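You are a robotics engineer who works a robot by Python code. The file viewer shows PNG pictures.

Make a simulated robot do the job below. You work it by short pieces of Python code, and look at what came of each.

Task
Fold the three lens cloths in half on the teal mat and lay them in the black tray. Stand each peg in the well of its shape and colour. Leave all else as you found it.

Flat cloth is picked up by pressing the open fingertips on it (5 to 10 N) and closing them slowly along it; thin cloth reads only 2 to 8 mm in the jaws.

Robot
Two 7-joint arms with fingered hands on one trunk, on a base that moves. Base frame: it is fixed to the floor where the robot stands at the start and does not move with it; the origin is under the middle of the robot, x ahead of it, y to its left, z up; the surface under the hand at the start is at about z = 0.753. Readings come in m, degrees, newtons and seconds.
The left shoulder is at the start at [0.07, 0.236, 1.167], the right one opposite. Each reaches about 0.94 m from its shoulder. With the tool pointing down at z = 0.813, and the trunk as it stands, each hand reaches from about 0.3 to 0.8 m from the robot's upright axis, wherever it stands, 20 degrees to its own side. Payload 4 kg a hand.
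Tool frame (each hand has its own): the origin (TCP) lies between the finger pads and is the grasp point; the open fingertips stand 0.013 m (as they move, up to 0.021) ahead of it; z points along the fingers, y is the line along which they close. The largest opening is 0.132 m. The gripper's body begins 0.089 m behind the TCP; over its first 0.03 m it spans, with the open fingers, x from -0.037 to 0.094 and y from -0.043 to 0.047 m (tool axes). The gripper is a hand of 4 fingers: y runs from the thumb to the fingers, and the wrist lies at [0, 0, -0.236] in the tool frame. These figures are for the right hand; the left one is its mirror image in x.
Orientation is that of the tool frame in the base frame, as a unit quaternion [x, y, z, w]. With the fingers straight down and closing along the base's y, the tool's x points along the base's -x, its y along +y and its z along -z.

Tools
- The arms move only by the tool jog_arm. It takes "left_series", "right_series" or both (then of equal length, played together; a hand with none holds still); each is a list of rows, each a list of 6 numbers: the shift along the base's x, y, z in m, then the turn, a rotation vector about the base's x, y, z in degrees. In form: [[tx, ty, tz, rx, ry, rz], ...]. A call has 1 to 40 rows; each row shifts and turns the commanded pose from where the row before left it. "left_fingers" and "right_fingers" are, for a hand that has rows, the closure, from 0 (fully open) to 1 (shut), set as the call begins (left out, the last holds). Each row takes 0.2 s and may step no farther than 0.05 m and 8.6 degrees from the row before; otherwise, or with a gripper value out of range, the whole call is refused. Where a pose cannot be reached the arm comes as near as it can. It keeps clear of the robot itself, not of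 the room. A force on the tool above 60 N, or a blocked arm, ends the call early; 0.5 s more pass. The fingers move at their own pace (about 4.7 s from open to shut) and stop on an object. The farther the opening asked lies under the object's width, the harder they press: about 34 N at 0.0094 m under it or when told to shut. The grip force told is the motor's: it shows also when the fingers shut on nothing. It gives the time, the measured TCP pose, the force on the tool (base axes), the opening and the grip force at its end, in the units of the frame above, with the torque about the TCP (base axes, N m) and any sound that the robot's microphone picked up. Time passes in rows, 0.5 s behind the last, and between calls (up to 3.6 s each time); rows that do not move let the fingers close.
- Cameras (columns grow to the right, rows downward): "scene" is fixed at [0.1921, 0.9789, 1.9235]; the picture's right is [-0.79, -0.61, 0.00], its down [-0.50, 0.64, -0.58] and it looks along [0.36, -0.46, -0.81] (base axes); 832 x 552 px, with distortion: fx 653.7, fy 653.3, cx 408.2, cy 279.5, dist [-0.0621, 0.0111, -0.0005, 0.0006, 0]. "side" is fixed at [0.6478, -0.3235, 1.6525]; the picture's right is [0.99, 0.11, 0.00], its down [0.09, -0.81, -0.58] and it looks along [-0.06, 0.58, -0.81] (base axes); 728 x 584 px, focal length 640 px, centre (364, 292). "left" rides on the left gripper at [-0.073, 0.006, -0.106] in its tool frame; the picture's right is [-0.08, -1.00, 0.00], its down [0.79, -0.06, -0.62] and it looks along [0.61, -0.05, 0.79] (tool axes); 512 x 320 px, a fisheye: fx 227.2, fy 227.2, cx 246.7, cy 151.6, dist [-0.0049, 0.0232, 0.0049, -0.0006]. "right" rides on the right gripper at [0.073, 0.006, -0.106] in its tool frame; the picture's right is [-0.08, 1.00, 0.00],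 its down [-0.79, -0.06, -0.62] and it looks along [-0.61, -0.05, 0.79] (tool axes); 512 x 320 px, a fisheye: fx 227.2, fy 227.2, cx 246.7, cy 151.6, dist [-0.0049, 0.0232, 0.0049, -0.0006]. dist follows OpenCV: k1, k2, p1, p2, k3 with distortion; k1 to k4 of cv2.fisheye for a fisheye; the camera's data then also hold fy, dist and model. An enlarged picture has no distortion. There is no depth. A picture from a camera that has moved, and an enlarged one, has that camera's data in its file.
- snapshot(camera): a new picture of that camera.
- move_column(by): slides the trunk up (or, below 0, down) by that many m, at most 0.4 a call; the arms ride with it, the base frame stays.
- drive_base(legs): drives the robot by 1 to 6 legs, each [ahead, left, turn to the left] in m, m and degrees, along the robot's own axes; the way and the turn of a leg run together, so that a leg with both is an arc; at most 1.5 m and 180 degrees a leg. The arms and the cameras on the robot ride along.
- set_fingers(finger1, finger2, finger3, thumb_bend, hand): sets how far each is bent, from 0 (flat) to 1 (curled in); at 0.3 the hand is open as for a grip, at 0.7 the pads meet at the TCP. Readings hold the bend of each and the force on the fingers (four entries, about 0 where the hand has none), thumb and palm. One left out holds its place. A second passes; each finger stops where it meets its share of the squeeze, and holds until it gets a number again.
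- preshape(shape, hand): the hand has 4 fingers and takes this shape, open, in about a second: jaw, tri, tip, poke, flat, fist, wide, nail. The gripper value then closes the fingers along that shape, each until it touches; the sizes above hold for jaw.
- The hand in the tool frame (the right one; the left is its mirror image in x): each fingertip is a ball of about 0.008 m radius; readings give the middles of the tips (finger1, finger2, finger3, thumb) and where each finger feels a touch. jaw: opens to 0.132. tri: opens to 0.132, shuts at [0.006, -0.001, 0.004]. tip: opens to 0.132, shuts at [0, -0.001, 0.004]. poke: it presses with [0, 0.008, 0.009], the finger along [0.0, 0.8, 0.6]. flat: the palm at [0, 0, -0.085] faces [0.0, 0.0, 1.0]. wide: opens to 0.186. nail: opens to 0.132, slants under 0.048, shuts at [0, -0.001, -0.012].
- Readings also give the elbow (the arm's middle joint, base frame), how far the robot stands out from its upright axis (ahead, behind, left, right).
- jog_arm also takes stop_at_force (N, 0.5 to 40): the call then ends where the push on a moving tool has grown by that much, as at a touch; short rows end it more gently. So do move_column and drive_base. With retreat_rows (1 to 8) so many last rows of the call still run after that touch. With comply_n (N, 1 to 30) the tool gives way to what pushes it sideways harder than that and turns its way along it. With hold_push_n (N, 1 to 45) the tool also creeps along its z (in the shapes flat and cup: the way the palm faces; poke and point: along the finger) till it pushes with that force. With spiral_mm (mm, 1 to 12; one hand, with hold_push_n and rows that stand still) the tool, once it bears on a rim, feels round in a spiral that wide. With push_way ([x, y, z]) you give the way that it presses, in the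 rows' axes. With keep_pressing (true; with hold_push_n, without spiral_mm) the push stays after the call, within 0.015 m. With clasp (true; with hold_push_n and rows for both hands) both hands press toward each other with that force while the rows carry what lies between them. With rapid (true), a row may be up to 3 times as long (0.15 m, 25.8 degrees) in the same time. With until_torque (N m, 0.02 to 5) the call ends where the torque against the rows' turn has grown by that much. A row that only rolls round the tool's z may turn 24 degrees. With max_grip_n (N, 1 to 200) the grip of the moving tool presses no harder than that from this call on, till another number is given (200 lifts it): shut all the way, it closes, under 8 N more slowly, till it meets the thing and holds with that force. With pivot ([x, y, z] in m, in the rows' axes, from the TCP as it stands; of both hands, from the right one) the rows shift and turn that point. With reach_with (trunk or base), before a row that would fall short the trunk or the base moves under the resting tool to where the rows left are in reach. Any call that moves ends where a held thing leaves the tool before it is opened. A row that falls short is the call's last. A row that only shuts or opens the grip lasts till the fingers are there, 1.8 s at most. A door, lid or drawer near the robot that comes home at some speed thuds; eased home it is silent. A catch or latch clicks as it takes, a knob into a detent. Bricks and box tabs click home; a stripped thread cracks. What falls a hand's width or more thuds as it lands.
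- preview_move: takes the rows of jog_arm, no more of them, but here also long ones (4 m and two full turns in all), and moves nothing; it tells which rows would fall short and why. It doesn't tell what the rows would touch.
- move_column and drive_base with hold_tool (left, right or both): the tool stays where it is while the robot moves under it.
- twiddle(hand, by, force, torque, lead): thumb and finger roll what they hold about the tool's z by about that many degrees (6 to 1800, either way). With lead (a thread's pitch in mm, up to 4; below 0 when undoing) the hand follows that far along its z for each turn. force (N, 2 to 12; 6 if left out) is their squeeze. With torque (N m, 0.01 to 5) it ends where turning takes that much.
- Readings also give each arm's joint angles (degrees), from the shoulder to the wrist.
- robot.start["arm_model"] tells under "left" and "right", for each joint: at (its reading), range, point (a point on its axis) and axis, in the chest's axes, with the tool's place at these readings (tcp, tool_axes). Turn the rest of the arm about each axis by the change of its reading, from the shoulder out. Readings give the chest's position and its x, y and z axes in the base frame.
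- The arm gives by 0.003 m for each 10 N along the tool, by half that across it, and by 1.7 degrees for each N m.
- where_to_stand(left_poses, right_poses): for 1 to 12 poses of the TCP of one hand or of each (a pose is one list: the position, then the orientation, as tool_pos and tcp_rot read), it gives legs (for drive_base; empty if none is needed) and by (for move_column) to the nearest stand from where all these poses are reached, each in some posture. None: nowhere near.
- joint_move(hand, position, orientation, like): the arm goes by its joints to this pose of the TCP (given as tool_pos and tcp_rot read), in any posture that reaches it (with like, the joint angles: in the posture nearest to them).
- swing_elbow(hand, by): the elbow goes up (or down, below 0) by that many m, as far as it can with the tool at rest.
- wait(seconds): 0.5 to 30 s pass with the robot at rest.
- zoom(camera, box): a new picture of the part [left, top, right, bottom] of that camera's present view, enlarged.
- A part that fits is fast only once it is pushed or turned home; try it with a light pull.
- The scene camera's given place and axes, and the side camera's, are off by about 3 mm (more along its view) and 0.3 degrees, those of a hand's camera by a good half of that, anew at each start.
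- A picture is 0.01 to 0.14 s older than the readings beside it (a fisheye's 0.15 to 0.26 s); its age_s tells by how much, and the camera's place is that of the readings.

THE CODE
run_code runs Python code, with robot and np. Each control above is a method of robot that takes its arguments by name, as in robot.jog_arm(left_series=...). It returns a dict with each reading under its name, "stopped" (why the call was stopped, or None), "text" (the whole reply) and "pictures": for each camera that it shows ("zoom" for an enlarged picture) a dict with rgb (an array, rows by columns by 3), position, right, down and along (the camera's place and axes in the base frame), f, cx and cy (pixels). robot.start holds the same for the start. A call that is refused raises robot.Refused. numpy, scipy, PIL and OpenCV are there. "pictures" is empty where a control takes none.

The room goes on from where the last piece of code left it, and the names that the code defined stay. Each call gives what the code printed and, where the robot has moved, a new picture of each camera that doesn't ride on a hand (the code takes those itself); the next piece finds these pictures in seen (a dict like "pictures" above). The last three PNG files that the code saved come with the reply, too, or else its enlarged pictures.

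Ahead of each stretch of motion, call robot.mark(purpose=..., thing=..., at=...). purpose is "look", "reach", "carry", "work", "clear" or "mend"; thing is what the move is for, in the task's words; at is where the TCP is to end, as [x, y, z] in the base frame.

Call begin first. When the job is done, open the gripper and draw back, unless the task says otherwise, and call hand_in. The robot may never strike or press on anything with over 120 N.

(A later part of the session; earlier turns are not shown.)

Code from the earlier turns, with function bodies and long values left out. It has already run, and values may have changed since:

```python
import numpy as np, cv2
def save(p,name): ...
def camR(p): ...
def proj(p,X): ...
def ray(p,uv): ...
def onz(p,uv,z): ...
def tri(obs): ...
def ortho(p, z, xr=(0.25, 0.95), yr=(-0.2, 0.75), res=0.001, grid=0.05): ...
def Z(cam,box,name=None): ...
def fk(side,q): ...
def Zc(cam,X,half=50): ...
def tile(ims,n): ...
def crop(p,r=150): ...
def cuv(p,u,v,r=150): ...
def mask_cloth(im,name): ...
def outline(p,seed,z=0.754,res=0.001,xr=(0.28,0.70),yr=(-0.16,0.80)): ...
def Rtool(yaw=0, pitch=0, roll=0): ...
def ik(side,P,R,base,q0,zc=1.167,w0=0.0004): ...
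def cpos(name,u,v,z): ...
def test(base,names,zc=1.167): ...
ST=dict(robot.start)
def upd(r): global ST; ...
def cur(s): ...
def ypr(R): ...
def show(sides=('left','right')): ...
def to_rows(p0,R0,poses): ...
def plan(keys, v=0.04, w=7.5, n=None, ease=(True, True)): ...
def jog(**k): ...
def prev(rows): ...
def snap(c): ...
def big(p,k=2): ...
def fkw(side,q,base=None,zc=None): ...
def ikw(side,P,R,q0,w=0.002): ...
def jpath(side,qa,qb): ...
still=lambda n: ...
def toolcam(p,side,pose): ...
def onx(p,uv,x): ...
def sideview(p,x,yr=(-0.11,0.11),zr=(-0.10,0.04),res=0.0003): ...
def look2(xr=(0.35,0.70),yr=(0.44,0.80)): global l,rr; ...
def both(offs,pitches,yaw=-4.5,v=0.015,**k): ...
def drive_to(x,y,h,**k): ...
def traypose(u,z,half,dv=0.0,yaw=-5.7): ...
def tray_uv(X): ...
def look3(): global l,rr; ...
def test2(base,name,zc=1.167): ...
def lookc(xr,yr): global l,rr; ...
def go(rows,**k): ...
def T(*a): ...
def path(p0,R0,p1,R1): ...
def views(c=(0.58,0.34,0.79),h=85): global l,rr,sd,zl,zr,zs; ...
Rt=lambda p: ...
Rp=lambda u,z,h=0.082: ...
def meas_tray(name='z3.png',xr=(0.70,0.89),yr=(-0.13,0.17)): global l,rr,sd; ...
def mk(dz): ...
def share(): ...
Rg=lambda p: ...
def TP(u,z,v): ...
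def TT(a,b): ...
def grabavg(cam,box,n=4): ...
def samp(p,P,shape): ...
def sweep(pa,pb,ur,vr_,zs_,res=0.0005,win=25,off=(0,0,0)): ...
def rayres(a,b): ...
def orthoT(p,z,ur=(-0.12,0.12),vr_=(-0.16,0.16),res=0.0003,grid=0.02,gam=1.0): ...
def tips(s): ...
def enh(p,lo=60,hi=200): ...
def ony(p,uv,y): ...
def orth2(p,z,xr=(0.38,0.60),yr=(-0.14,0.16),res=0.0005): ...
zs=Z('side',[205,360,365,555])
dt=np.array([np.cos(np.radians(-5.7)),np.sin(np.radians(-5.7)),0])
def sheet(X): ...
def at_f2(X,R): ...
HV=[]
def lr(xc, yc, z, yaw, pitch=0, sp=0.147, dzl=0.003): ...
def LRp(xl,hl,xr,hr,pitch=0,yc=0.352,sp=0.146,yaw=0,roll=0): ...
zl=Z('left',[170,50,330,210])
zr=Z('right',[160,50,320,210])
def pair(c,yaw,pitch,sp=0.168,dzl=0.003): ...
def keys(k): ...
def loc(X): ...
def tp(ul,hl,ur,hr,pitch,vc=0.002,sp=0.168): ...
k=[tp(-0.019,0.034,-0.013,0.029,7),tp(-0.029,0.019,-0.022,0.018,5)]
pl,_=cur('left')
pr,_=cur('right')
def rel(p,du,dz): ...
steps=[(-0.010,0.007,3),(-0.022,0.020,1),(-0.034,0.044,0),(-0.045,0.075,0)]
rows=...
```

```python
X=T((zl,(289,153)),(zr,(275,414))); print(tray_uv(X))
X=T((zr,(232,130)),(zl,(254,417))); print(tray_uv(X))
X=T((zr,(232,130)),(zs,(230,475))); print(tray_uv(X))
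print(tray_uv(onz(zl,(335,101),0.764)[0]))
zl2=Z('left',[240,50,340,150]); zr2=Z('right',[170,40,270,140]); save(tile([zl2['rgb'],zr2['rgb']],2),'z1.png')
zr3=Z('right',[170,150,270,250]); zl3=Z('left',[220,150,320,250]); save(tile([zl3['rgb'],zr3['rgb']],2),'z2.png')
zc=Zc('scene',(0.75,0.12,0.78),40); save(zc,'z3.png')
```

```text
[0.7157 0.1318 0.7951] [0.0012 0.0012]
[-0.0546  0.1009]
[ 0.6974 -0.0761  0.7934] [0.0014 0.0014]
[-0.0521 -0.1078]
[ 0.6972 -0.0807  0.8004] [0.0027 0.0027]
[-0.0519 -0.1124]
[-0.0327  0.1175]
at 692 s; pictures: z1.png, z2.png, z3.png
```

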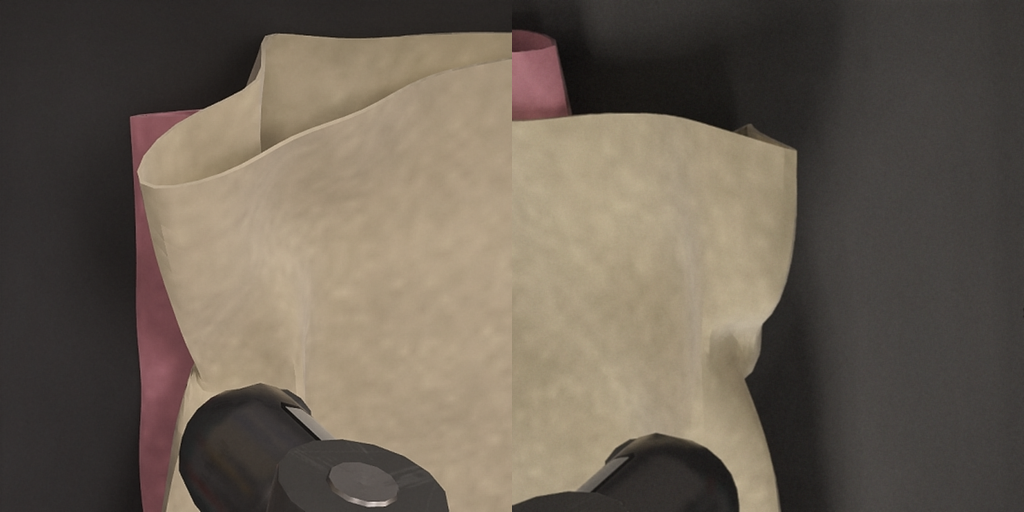

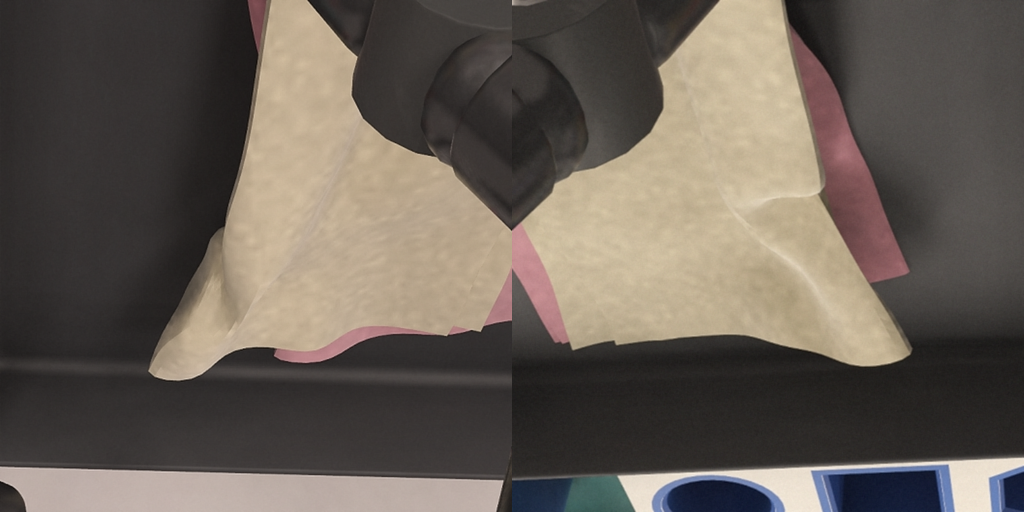

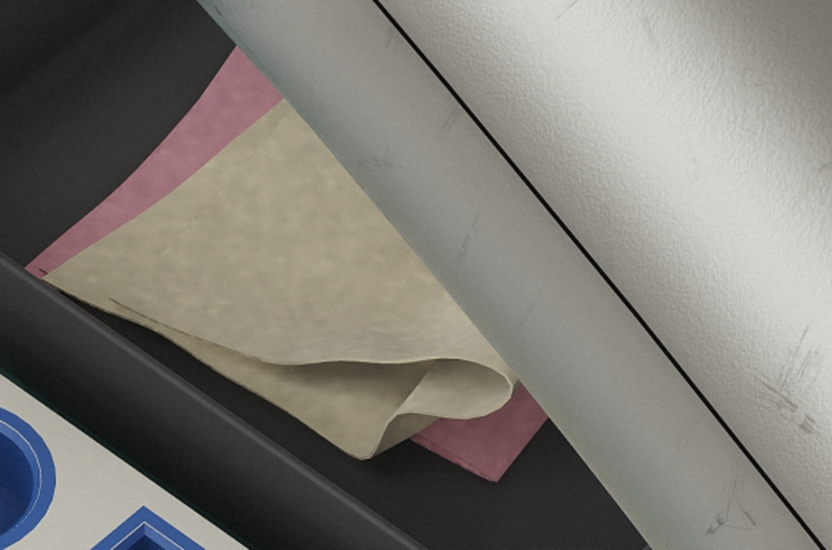

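```python
kl=[(TP(-0.030,0.835,0.092),Rt(2)),(TP(-0.014,0.806,0.092),Rt(3)),(TP(-0.021,0.787,0.092),Rt(3)),(TP(-0.026,0.778,0.092),Rt(3))]
kr=[(TP(-0.030,0.833,-0.086),Rt(2)),(TP(-0.012,0.804,-0.089),Rt(3)),(TP(-0.019,0.785,-0.089),Rt(3)),(TP(-0.024,0.776,-0.089),Rt(3))]
robot.mark(purpose='work',thing='yellow lens cloth',at=kr[-1][0].tolist())
r=go(plan({'left':kl,'right':kr},v=0.010,w=3)); show()
zl=Z('left',[130,20,370,260]); zr=Z('right',[120,20,360,260]); save(tile([zl['rgb'],zr['rgb']],2),'z3.png')
r=jog(left_series=still(4),right_series=still(4),hold_push_n=3); show()
views(c=(0.76,0.02,0.78),h=105)
```

```text
t 695.5 stopped None base [0.1531, 0.269, -17.8] chest [0.1616, 0.2684, 1.2002]
  left [0.7431 0.1204 0.7777] ypr [-5.6  2.8 -0.2] F [0.0, 0.1, 1.2] gap 0.0371 grip 0.0 ff [0.0, 0.1, 0.1, 0.0, 0.0, 0.0] q [94.5, 4.1, -121.1, 69.7, -61.4, 11.6, -9.8]
  right [ 0.7273 -0.0597  0.7767] ypr [-5.5  3.   0.2] F [-0.7, 0.0, -0.1] gap 0.0381 grip 0.1 ff [0.0, 0.1, 0.0, 0.0, 0.1, 0.0] q [95.9, 14.2, -126.2, 68.1, -56.7, 15.5, -44.4]
t 696.9 stopped None base [0.1531, 0.269, -17.8] chest [0.1611, 0.2687, 1.2003]
  left [0.7431 0.1203 0.777 ] ypr [-5.6  2.7 -0.3] F [-0.4, -0.1, 2.9] gap 0.0374 grip 0.1 ff [0.1, 0.0, 0.1, 0.1, 0.0, 0.0] q [94.3, 3.9, -121.2, 69.3, -61.3, 11.7, -9.9]
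  right [ 0.7277 -0.0597  0.7729] ypr [-5.7  2.9  0.1] F [-0.6, 0.3, 3.2] gap 0.0378 grip 0.0 ff [0.1, 0.0, 0.0, 0.1, 0.0, 0.0] q [95.4, 13.9, -126.3, 67.4, -56.5, 15.5, -44.6]
at 697 s; pictures: scene, side, z3.png, z1.png, z2.png
```

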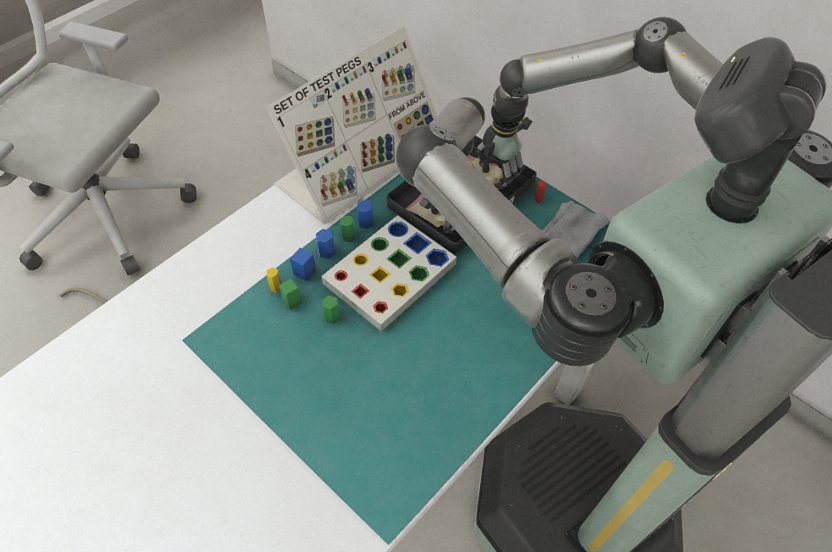

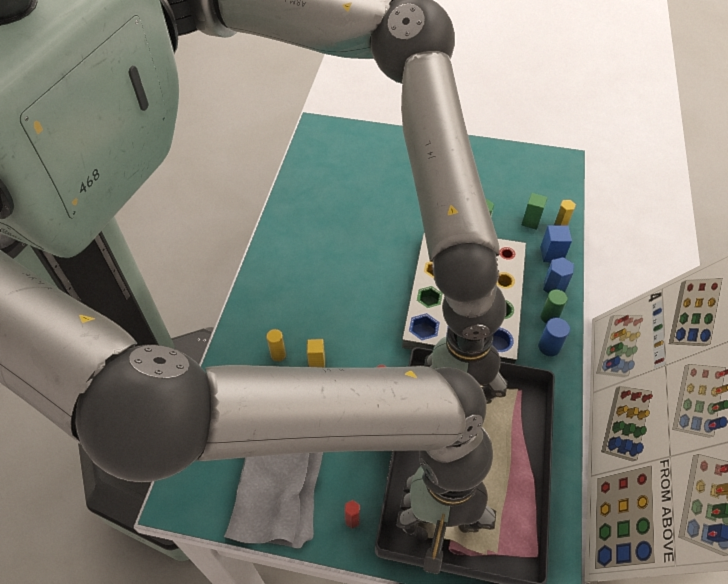

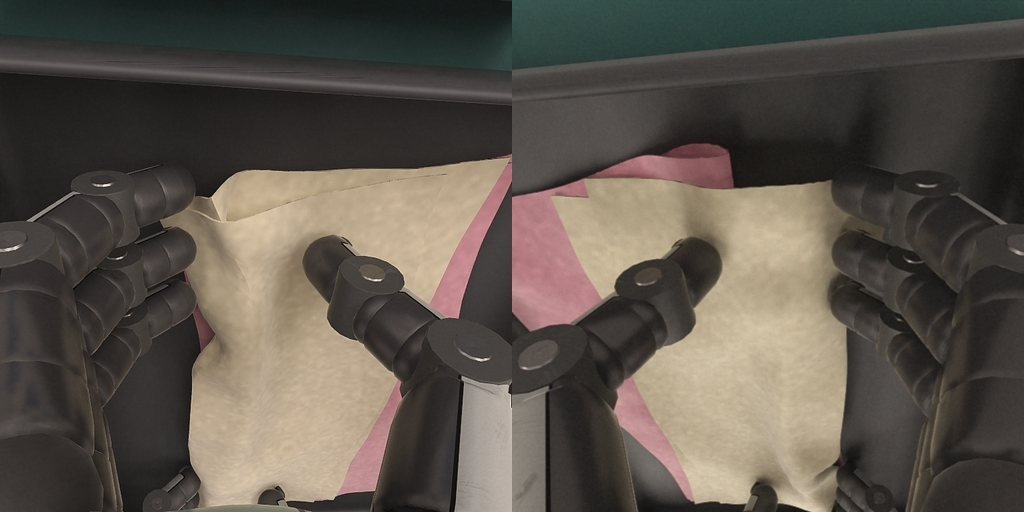

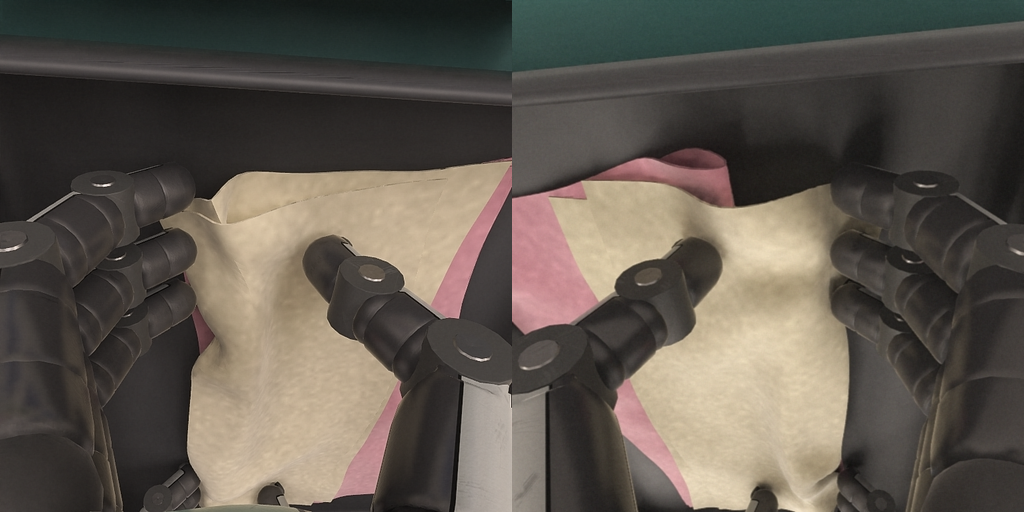

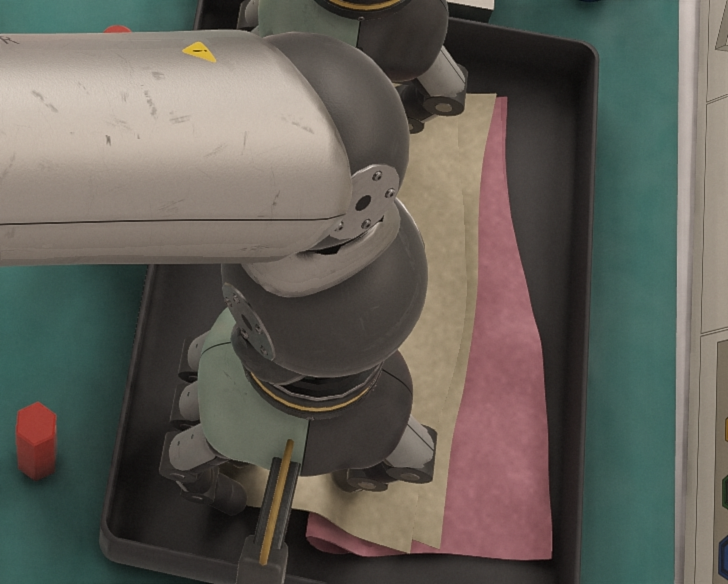

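```python
pl,_=cur('left'); pr,_=cur('right')
robot.mark(purpose='clear',thing='yellow lens cloth',at=(pr+[-0.02,0,0.075]).tolist())
kl=[(pl+[0,0,0.03],Rt(2)),(pl+[-0.02,0,0.075],Rt(1))]
kr=[(pr+[0,0,0.03],Rt(2)),(pr+[-0.02,0,0.075],Rt(1))]
r=go(plan({'left':kl,'right':kr},v=0.014,w=3,ease=(True,False)))
zl1=Z('left',[130,20,370,260]); zr1=Z('right',[120,20,360,260]); save(tile([zl1['rgb'],zr1['rgb']],2),'z3.png')
Rg_=lambda p:Rtool(-3,p,0)
kl=[([0.62,0.108,0.862],Rg_(0)),([0.52,0.096,0.85],Rg_(-1)),([0.474,0.092,0.815],Rg_(-1))]
kr=[([0.605,-0.067,0.86],Rg_(0)),([0.51,-0.076,0.848],Rg_(-1)),([0.465,-0.079,0.812],Rg_(-1))]
robot.mark(purpose='reach',thing='grey lens cloth',at=[0.465,-0.079,0.77])
r=go(plan({'left':kl,'right':kr},v=0.028,w=3),left_fingers=0.64,right_fingers=0.64); show()
l=snap('left'); rr=snap('right')
a=orth2(l,0.760,(0.40,0.60),(0.0,0.16),0.0003); b=orth2(rr,0.757,(0.40,0.60),(-0.15,0.01),0.0003)
save(tile([a,b],2),'z1.png')
zs=Z('side',[365,330,565,584]); save(zs,'z2.png')
```

```text
t 703.3 stopped None base [0.1531, 0.269, -17.8] chest [0.1601, 0.2678, 1.2017]
  left [0.4742 0.0919 0.8154] ypr [-2.8 -0.4 -0.1] F [0.1, 0.1, 0.3] gap 0.0473 grip 0.1 ff [0.0, 0.0, 0.0, 0.0, 0.0, 0.0] q [97.7, -3.7, -110.5, 107.8, -67.4, 1.2, 35.3]
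  right [ 0.465  -0.0794  0.8126] ypr [-2.9 -1.3 -0. ] F [-0.7, 0.0, -0.3] gap 0.0476 grip 0.1 ff [0.0, 0.0, 0.0, 0.0, 0.0, 0.0] q [104.5, 48.2, -124.3, 125.8, -66.1, -4.4, -31.1]
at 703 s; pictures: scene, side, z3.png, z1.png, z2.png
```

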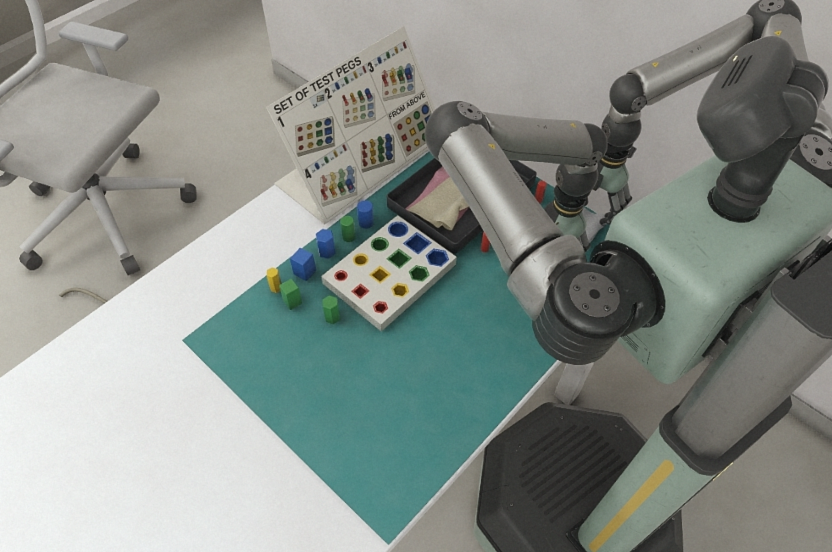

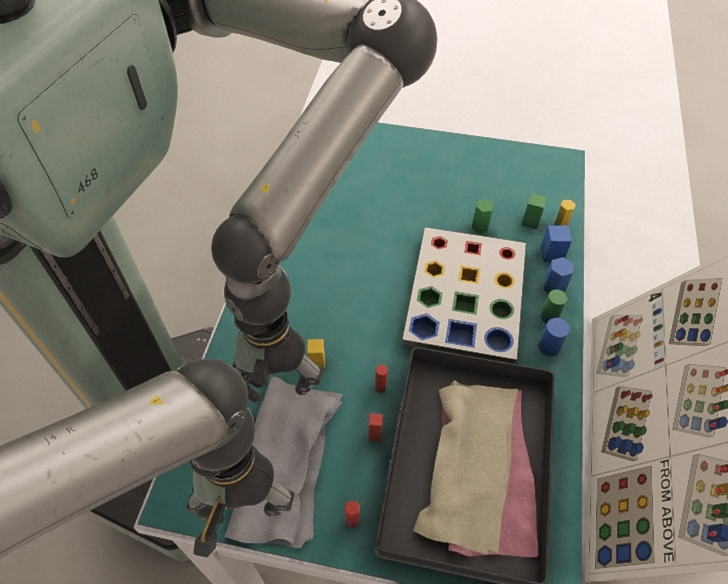

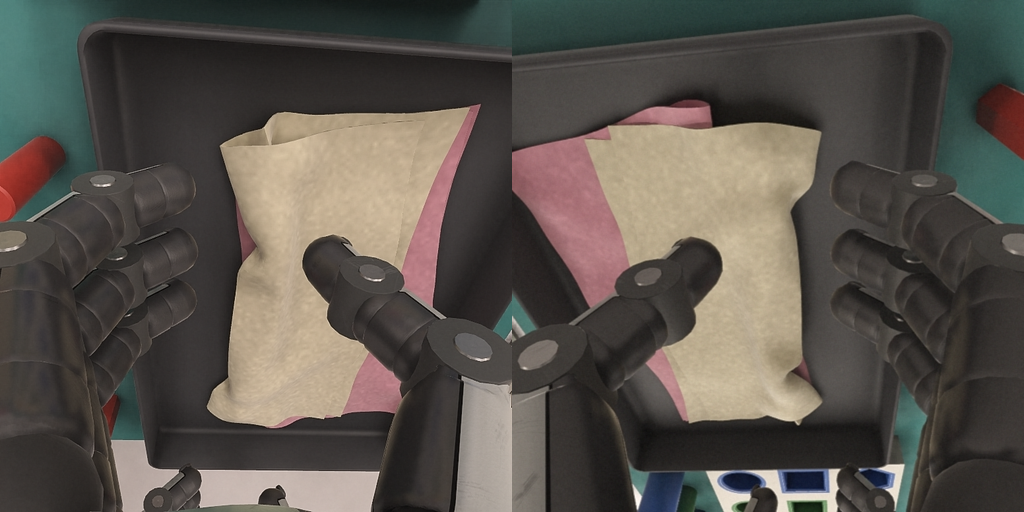

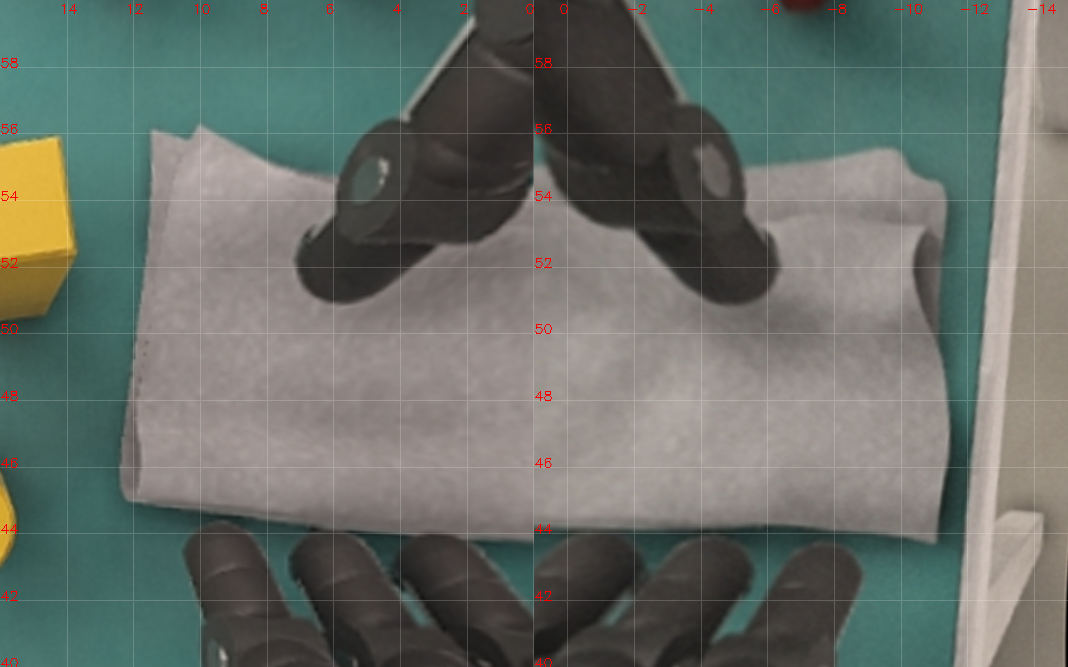

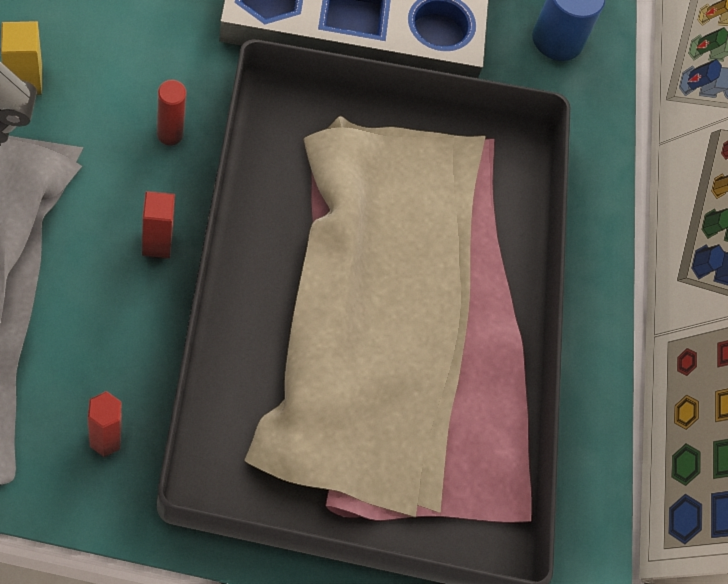

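```python
YG=-2.5; dg=np.array([np.cos(np.radians(YG)),np.sin(np.radians(YG)),0]); axg=np.array([-dg[1],dg[0],0])
rows=plan({'left':[([0.4655,0.092,0.776],Rtool(-4,-0.8,0))],'right':[([0.4605,-0.079,0.772],Rtool(-2,-0.9,0))]},n=7)
r=go(rows)
M0={s:np.array(ST[s+'_moment']) for s in ('left','right')}; F0={s:np.array(ST[s+'_force']) for s in ('left','right')}
show()
r=jog(left_series=still(5),right_series=still(5),hold_push_n=4.5); show(); sh=share()
print(tips('left'),tips('right'))
zl=Z('left',[170,50,330,210]); zr=Z('right',[160,50,320,210]); save(tile([zl['rgb'],zr['rgb']],2),'z1.png')
```

```text
t 705.1 stopped None base [0.1531, 0.269, -17.8] chest [0.16, 0.2678, 1.2006]
  left [0.4648 0.0911 0.7759] ypr [-4.1 -1.1 -0. ] F [0.0, 0.0, 0.4] gap 0.0473 grip 0.1 ff [0.1, 0.1, 0.0, 0.0, 0.0, 0.1] q [94.1, -5.7, -114.5, 105.3, -64.2, -1.7, 33.1]
  right [ 0.4606 -0.0789  0.7712] ypr [-1.9 -1.1 -0.1] F [-0.9, 0.0, 0.0] gap 0.0476 grip 0.0 ff [0.0, 0.0, 0.0, 0.0, 0.0, 0.1] q [96.7, 48.3, -122.7, 123.0, -64.7, -10.3, -34.6]
t 706.4 stopped None base [0.1531, 0.269, -17.8] chest [0.1591, 0.2682, 1.2005]
  left [0.4654 0.0914 0.7718] ypr [-4.2 -1.  -0.1] F [-0.3, -0.6, 4.5] gap 0.0476 grip 0.2 ff [0.0, 0.0, 0.0, 0.0, 0.0, 0.0] q [93.7, -5.8, -115.0, 104.9, -63.9, -2.1, 32.7]
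  right [ 0.461  -0.0794  0.7677] ypr [-1.9 -0.6 -0.2] F [-1.4, -0.4, 5.1] gap 0.0476 grip 0.0 ff [0.1, 0.0, 0.1, 0.0, 0.0, 0.0] q [96.2, 48.3, -122.9, 122.8, -64.2, -11.0, -34.9]
{'left': array([-0.165,  4.1  ]), 'right': array([-0.177,  5.1  ])}
[[0.4349 0.1171 0.7668]
 [0.4336 0.0931 0.7672]
 [0.4319 0.071  0.7675]
 [0.4991 0.0894 0.7683]] [[ 0.428  -0.1012  0.7635]
 [ 0.4301 -0.0781  0.763 ]
 [ 0.4296 -0.0548  0.7634]
 [ 0.4931 -0.0806  0.764 ]]
at 706 s; pictures: scene, side, z1.png
```

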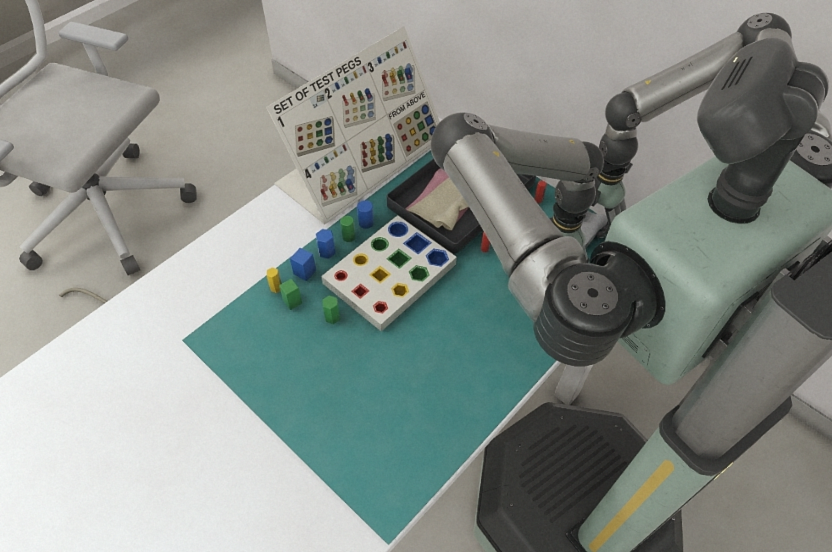

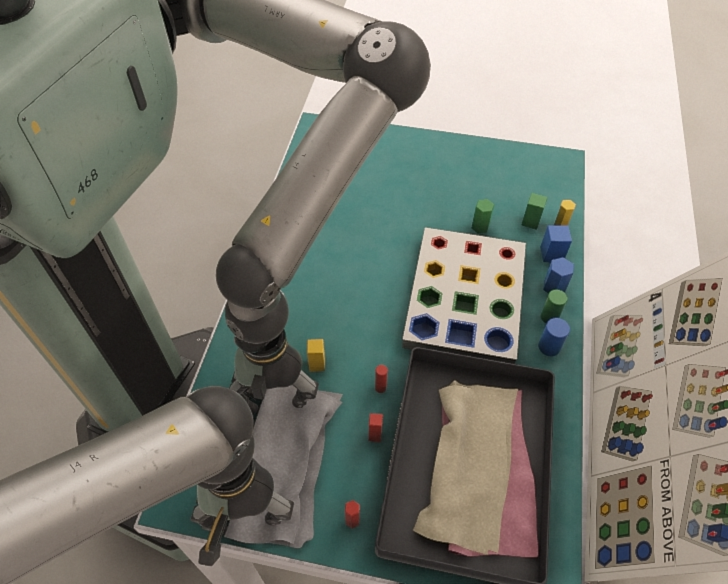

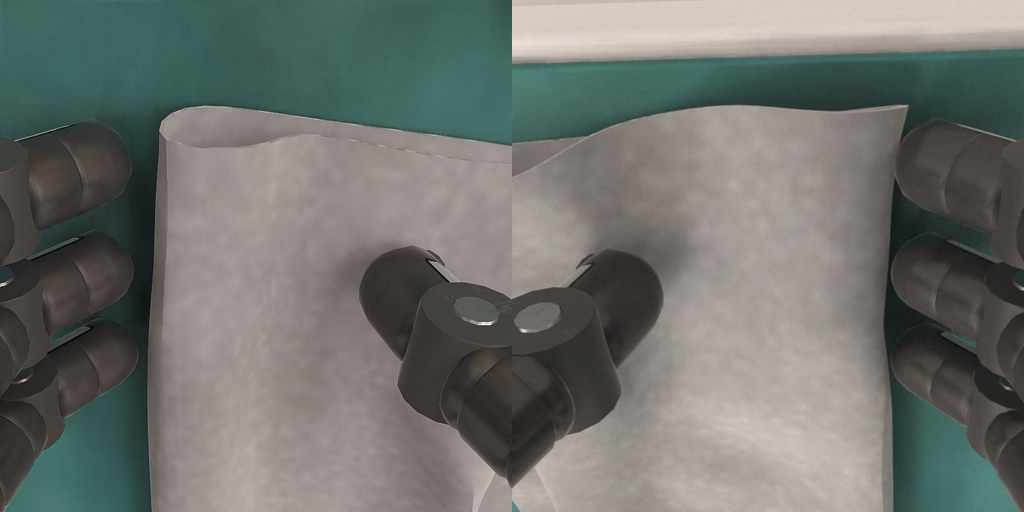

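```python
Ls=[[*(dg*0.0034),*(-axg*0.35)]]*2+[[*(dg*0.0034),0,0,0]]*6+still(1); Rs=[[*(dg*0.0033),*(-axg*0.15)]]*2+[[*(dg*0.0033),0,0,0]]*6+still(1)
r=jog(left_series=Ls,right_series=Rs,left_fingers=0.92,right_fingers=0.92,hold_push_n=4); show(); print(ST['left_bend'],ST['right_bend'])
print(tips('left'),tips('right'))
views(c=(0.50,0.0,0.77),h=95)
```

```text
t 708.7 stopped None base [0.1531, 0.269, -17.8] chest [0.1591, 0.2681, 1.2004]
  left [0.4915 0.0907 0.7713] ypr [-4.3 -0.8 -0. ] F [-2.5, -0.1, 5.3] gap 0.0056 grip 1.5 ff [0.0, 0.1, 0.0, 0.1, 0.0, 0.1] q [94.2, -4.2, -115.7, 102.3, -63.3, -0.8, 28.5]
  right [ 0.4867 -0.0796  0.7674] ypr [-1.9 -0.6 -0.2] F [-2.1, -0.2, 3.6] gap 0.0046 grip 0.9 ff [0.1, 0.1, 0.1, 0.0, 0.0, 0.1] q [95.8, 45.6, -121.6, 118.1, -64.2, -8.6, -36.3]
[0.7, 0.68, 0.7, 0.68] [0.7, 0.69, 0.7, 0.69]
[[0.4849 0.1142 0.7666]
 [0.4806 0.0916 0.7668]
 [0.4818 0.0686 0.7657]
 [0.5023 0.0901 0.7683]] [[ 0.4779 -0.1024  0.7619]
 [ 0.4768 -0.0789  0.7626]
 [ 0.4792 -0.0566  0.7632]
 [ 0.4955 -0.0804  0.7647]]
at 709 s; pictures: scene, side, z1.png, z2.png
```

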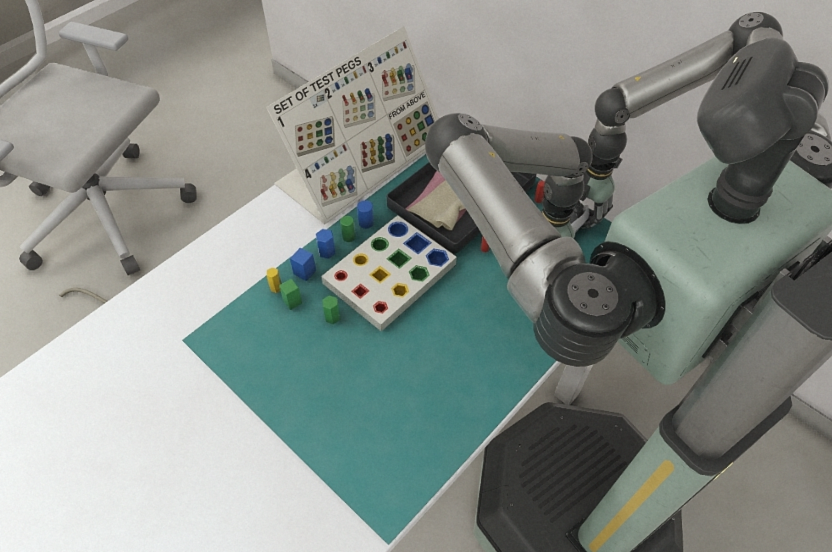

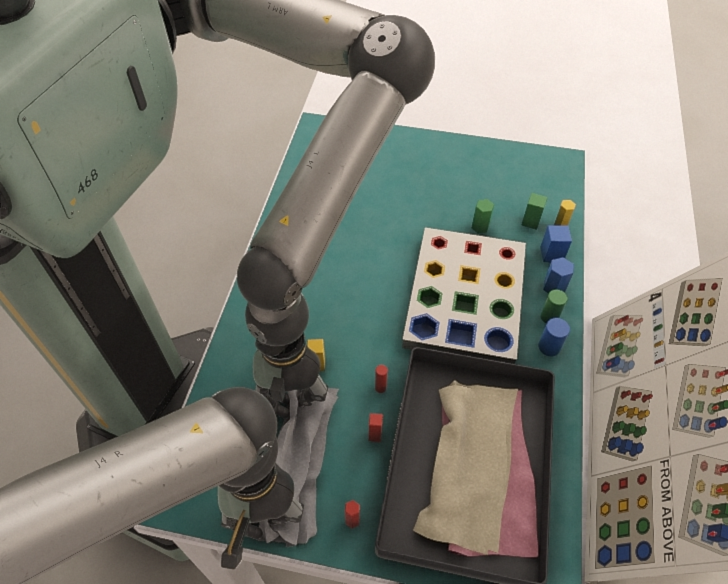

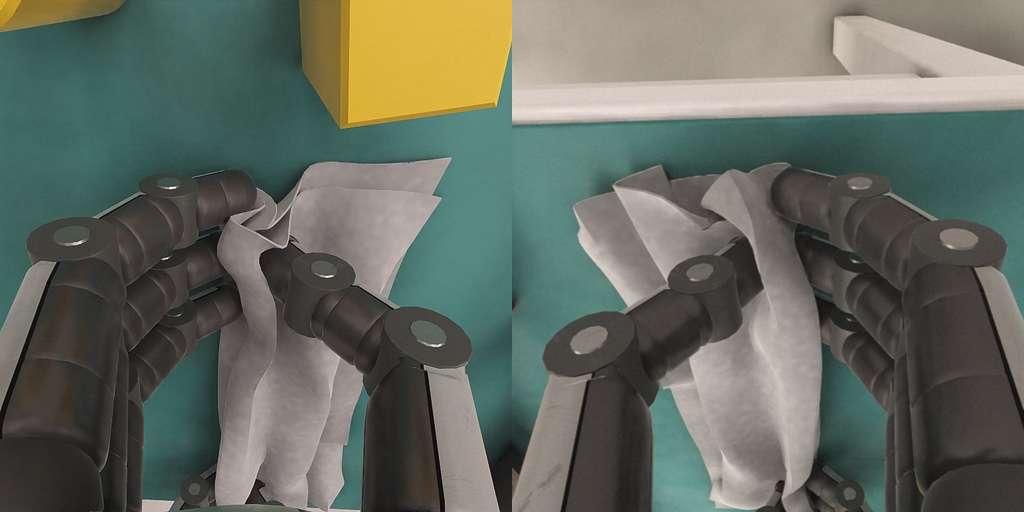

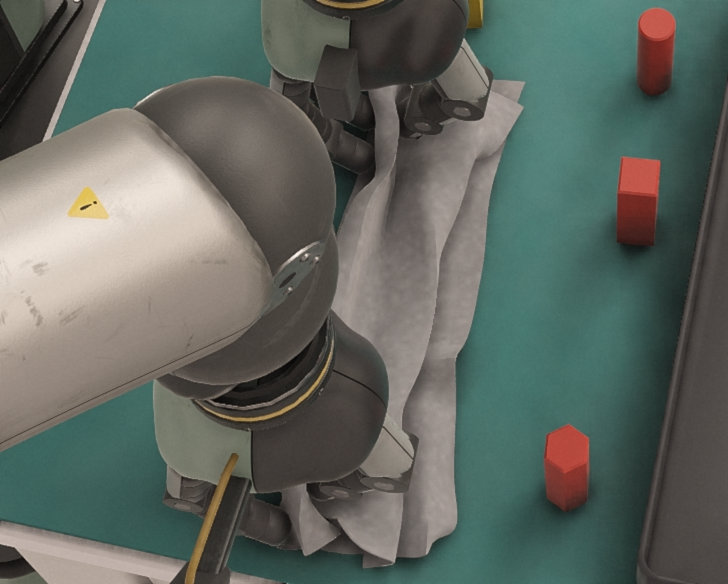

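```python
robot.mark(purpose='carry',thing='grey lens cloth',at=[0.76,-0.06,0.79])
upd(robot.set_fingers(finger1=0.69,finger2=0.735,finger3=0.69,thumb_bend=0.725,hand='left'))
upd(robot.set_fingers(finger1=0.69,finger2=0.735,finger3=0.69,thumb_bend=0.725,hand='right'))
print(ST['left_bend'],ST['right_bend'])
kl=[([0.497,0.091,0.80],Rtool(-4,0,0)),([0.515,0.092,0.845],Rtool(-4,0,0)),([0.535,0.094,0.90],Rtool(-4,0,0)),([0.57,0.098,0.94],Rtool(-4,0,0))]
kr=[([0.492,-0.0797,0.797],Rtool(-2,0,0)),([0.509,-0.080,0.842],Rtool(-3,0,0)),([0.527,-0.079,0.897],Rtool(-4,0,0)),([0.559,-0.075,0.937],Rtool(-4,0,0))]
r=go(plan({'left':kl,'right':kr},v=0.014,w=3)); show()
views(c=(0.56,0.0,0.88),h=95)
zc=Zc('scene',(0.56,0.03,0.88),60); save(zc,'z3.png')
```

```text
[0.69, 0.69, 0.7, 0.69] [0.7, 0.69, 0.69, 0.71]
t 714.1 stopped None base [0.1531, 0.269, -17.8] chest [0.1604, 0.2683, 1.2008]
  left [0.5703 0.0976 0.9387] ypr [-4.   0.2  0. ] F [-0.1, 0.0, 0.1] gap 0.015 grip 0.0 ff [0.1, 0.0, 0.0, 0.1, 0.0, 0.0] q [114.1, 4.5, -107.9, 103.3, -69.1, 19.5, 22.3]
  right [ 0.5588 -0.0752  0.9356] ypr [-4.  -0.2 -0. ] F [-0.7, 0.3, -0.5] gap 0.0143 grip 0.1 ff [0.0, 0.0, 0.1, 0.0, 0.0, 0.0] q [118.5, 39.5, -119.0, 114.0, -72.1, 15.6, -32.2]
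at 715 s; pictures: scene, side, z1.png, z2.png, z3.png
```

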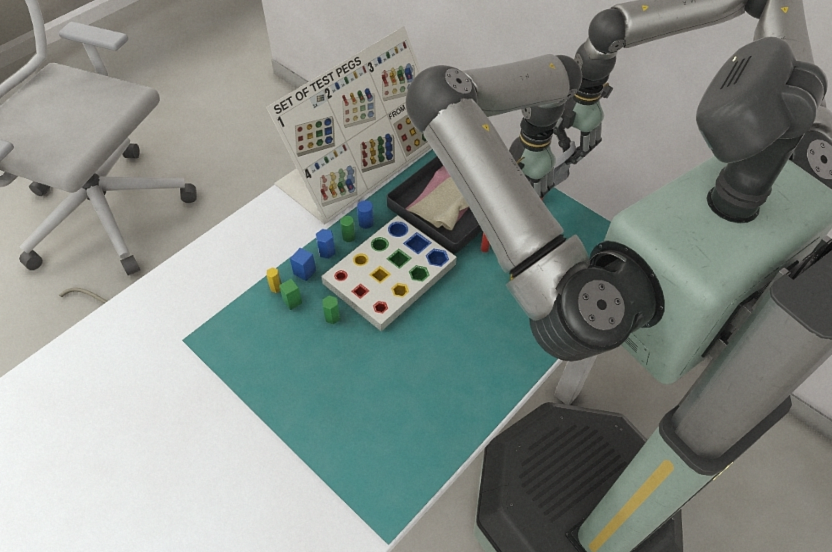

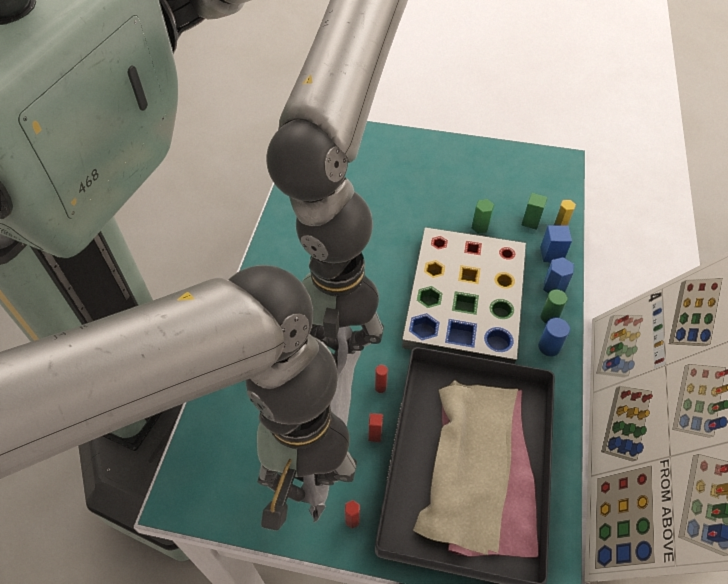

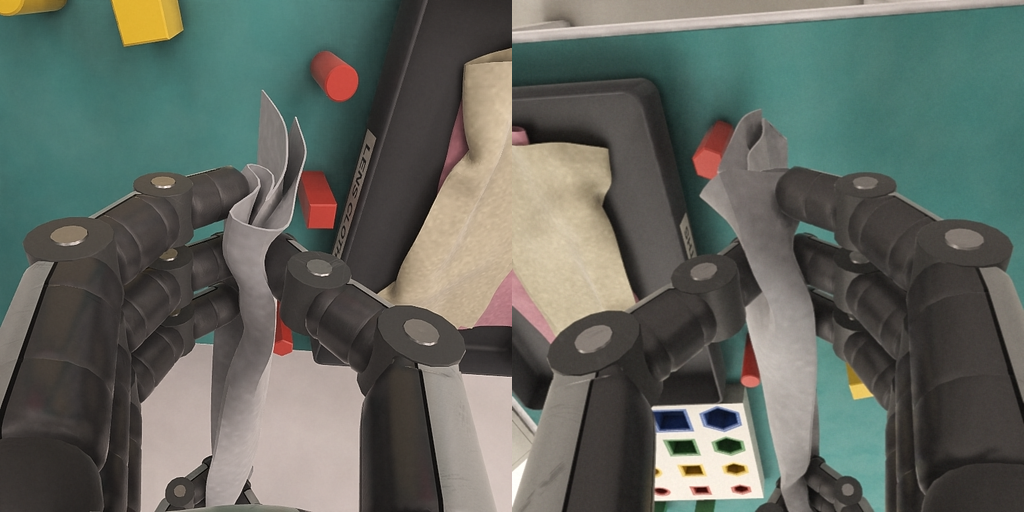

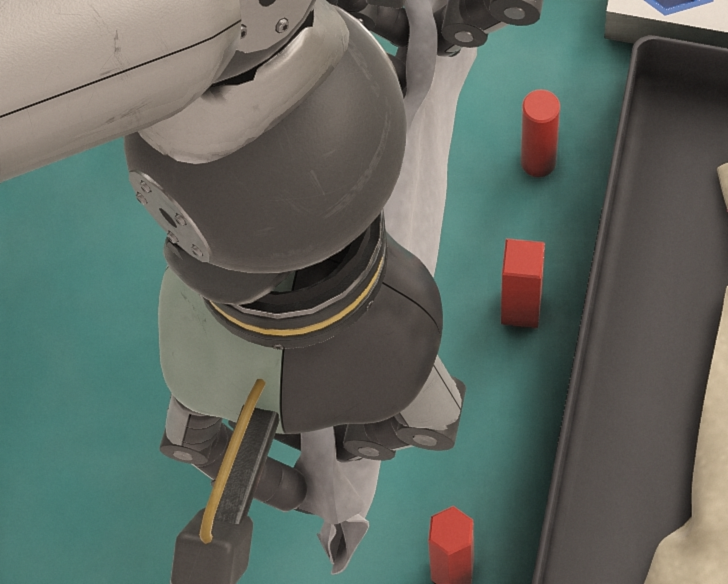

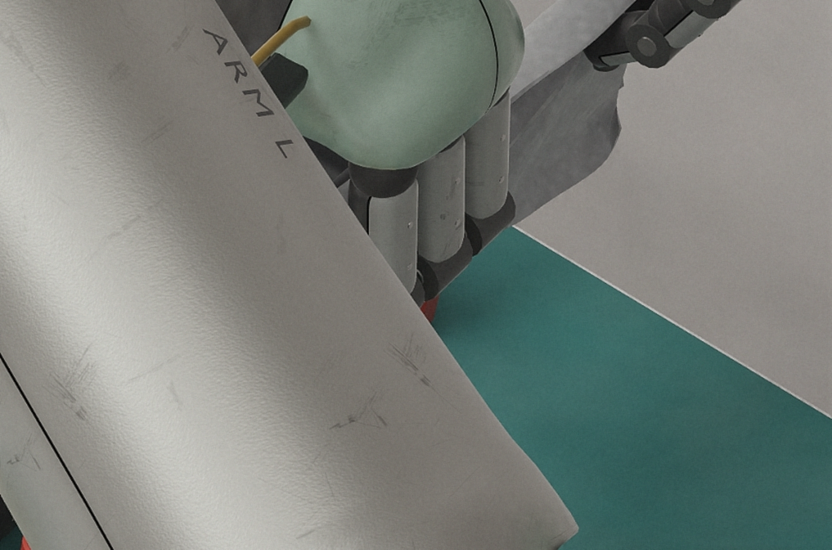

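```python
HV.append(('left',Z('left',[130,0,330,200]))); HV.append(('right',Z('right',[170,50,270,150])))
zr2=Z('right',[200,60,265,125]); zl2=Z('left',[225,55,295,135]); 
a=enh(grabavg('right',[200,60,265,125],3),40,190) if False else zr2['rgb']
save(tile([zl2['rgb'],zr2['rgb']],2),'z1.png')
zs2=Z('side',[295,480,345,530]); save(zs2,'z2.png')
zc2=Z('scene',[560,135,610,180]); save(zc2,'z3.png')
```

```text
at 715 s; pictures: z1.png, z2.png, z3.png
```

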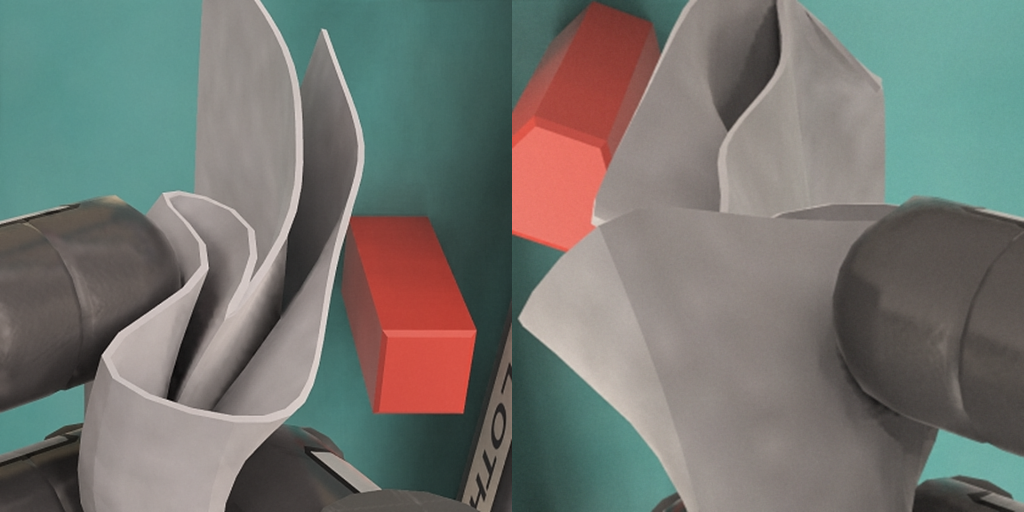

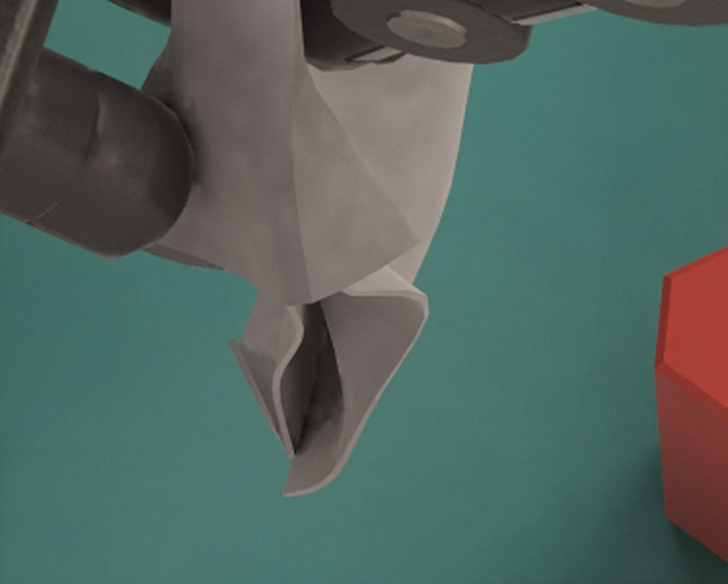

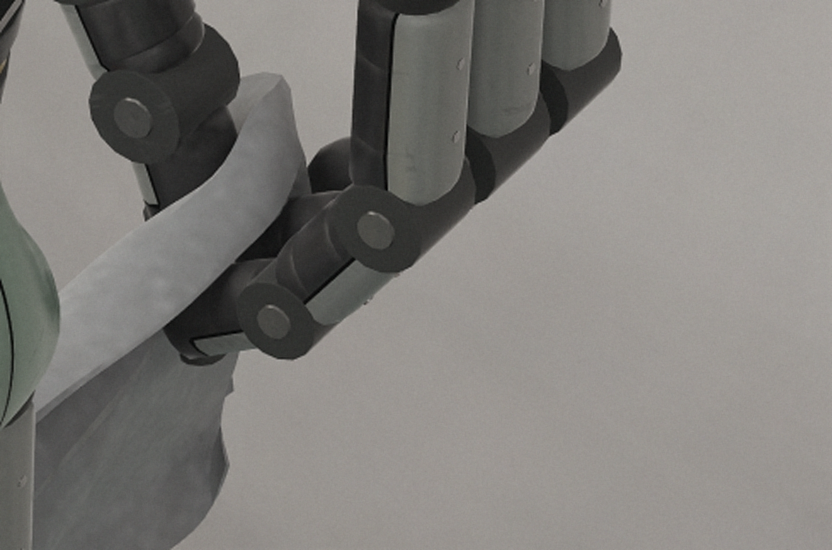

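```python
def tg(ul,hl,ur,hr,pitch,vc=0.004,sp=0.174):
    R=Rt(pitch); o=R@np.array([0,0,0.004])
    return (TP(ul,0.768+hl,vc+sp/2)-o,R),(TP(ur,0.765+hr,vc-sp/2)-o,R)
k=[tg(-0.125,0.166,-0.128,0.166,0,vc=-0.012),tg(-0.082,0.140,-0.080,0.140,0,vc=0.002),tg(-0.076,0.103,-0.074,0.103,0)]
r=go(plan(keys(k),v=0.016,w=3)); show()
views(c=(0.72,0.0,0.80),h=100)
```

```text
t 717.8 stopped None base [0.1531, 0.269, -17.8] chest [0.1614, 0.2686, 1.1996]
  left [0.6938 0.1245 0.8748] ypr [-5.7  0.2  0.1] F [0.0, -0.4, 0.3] gap 0.015 grip 0.0 ff [0.0, 0.1, 0.1, 0.0, 0.0, 0.0] q [108.3, 7.0, -119.8, 86.1, -63.7, 19.3, 0.9]
  right [ 0.6783 -0.0488  0.8715] ypr [-5.9  0.3  0. ] F [-0.9, 0.6, -0.3] gap 0.0143 grip 0.0 ff [0.1, 0.0, 0.0, 0.0, 0.1, 0.0] q [107.4, 21.1, -121.8, 85.3, -65.7, 17.8, -38.1]
at 718 s; pictures: scene, side, z1.png, z2.png
```

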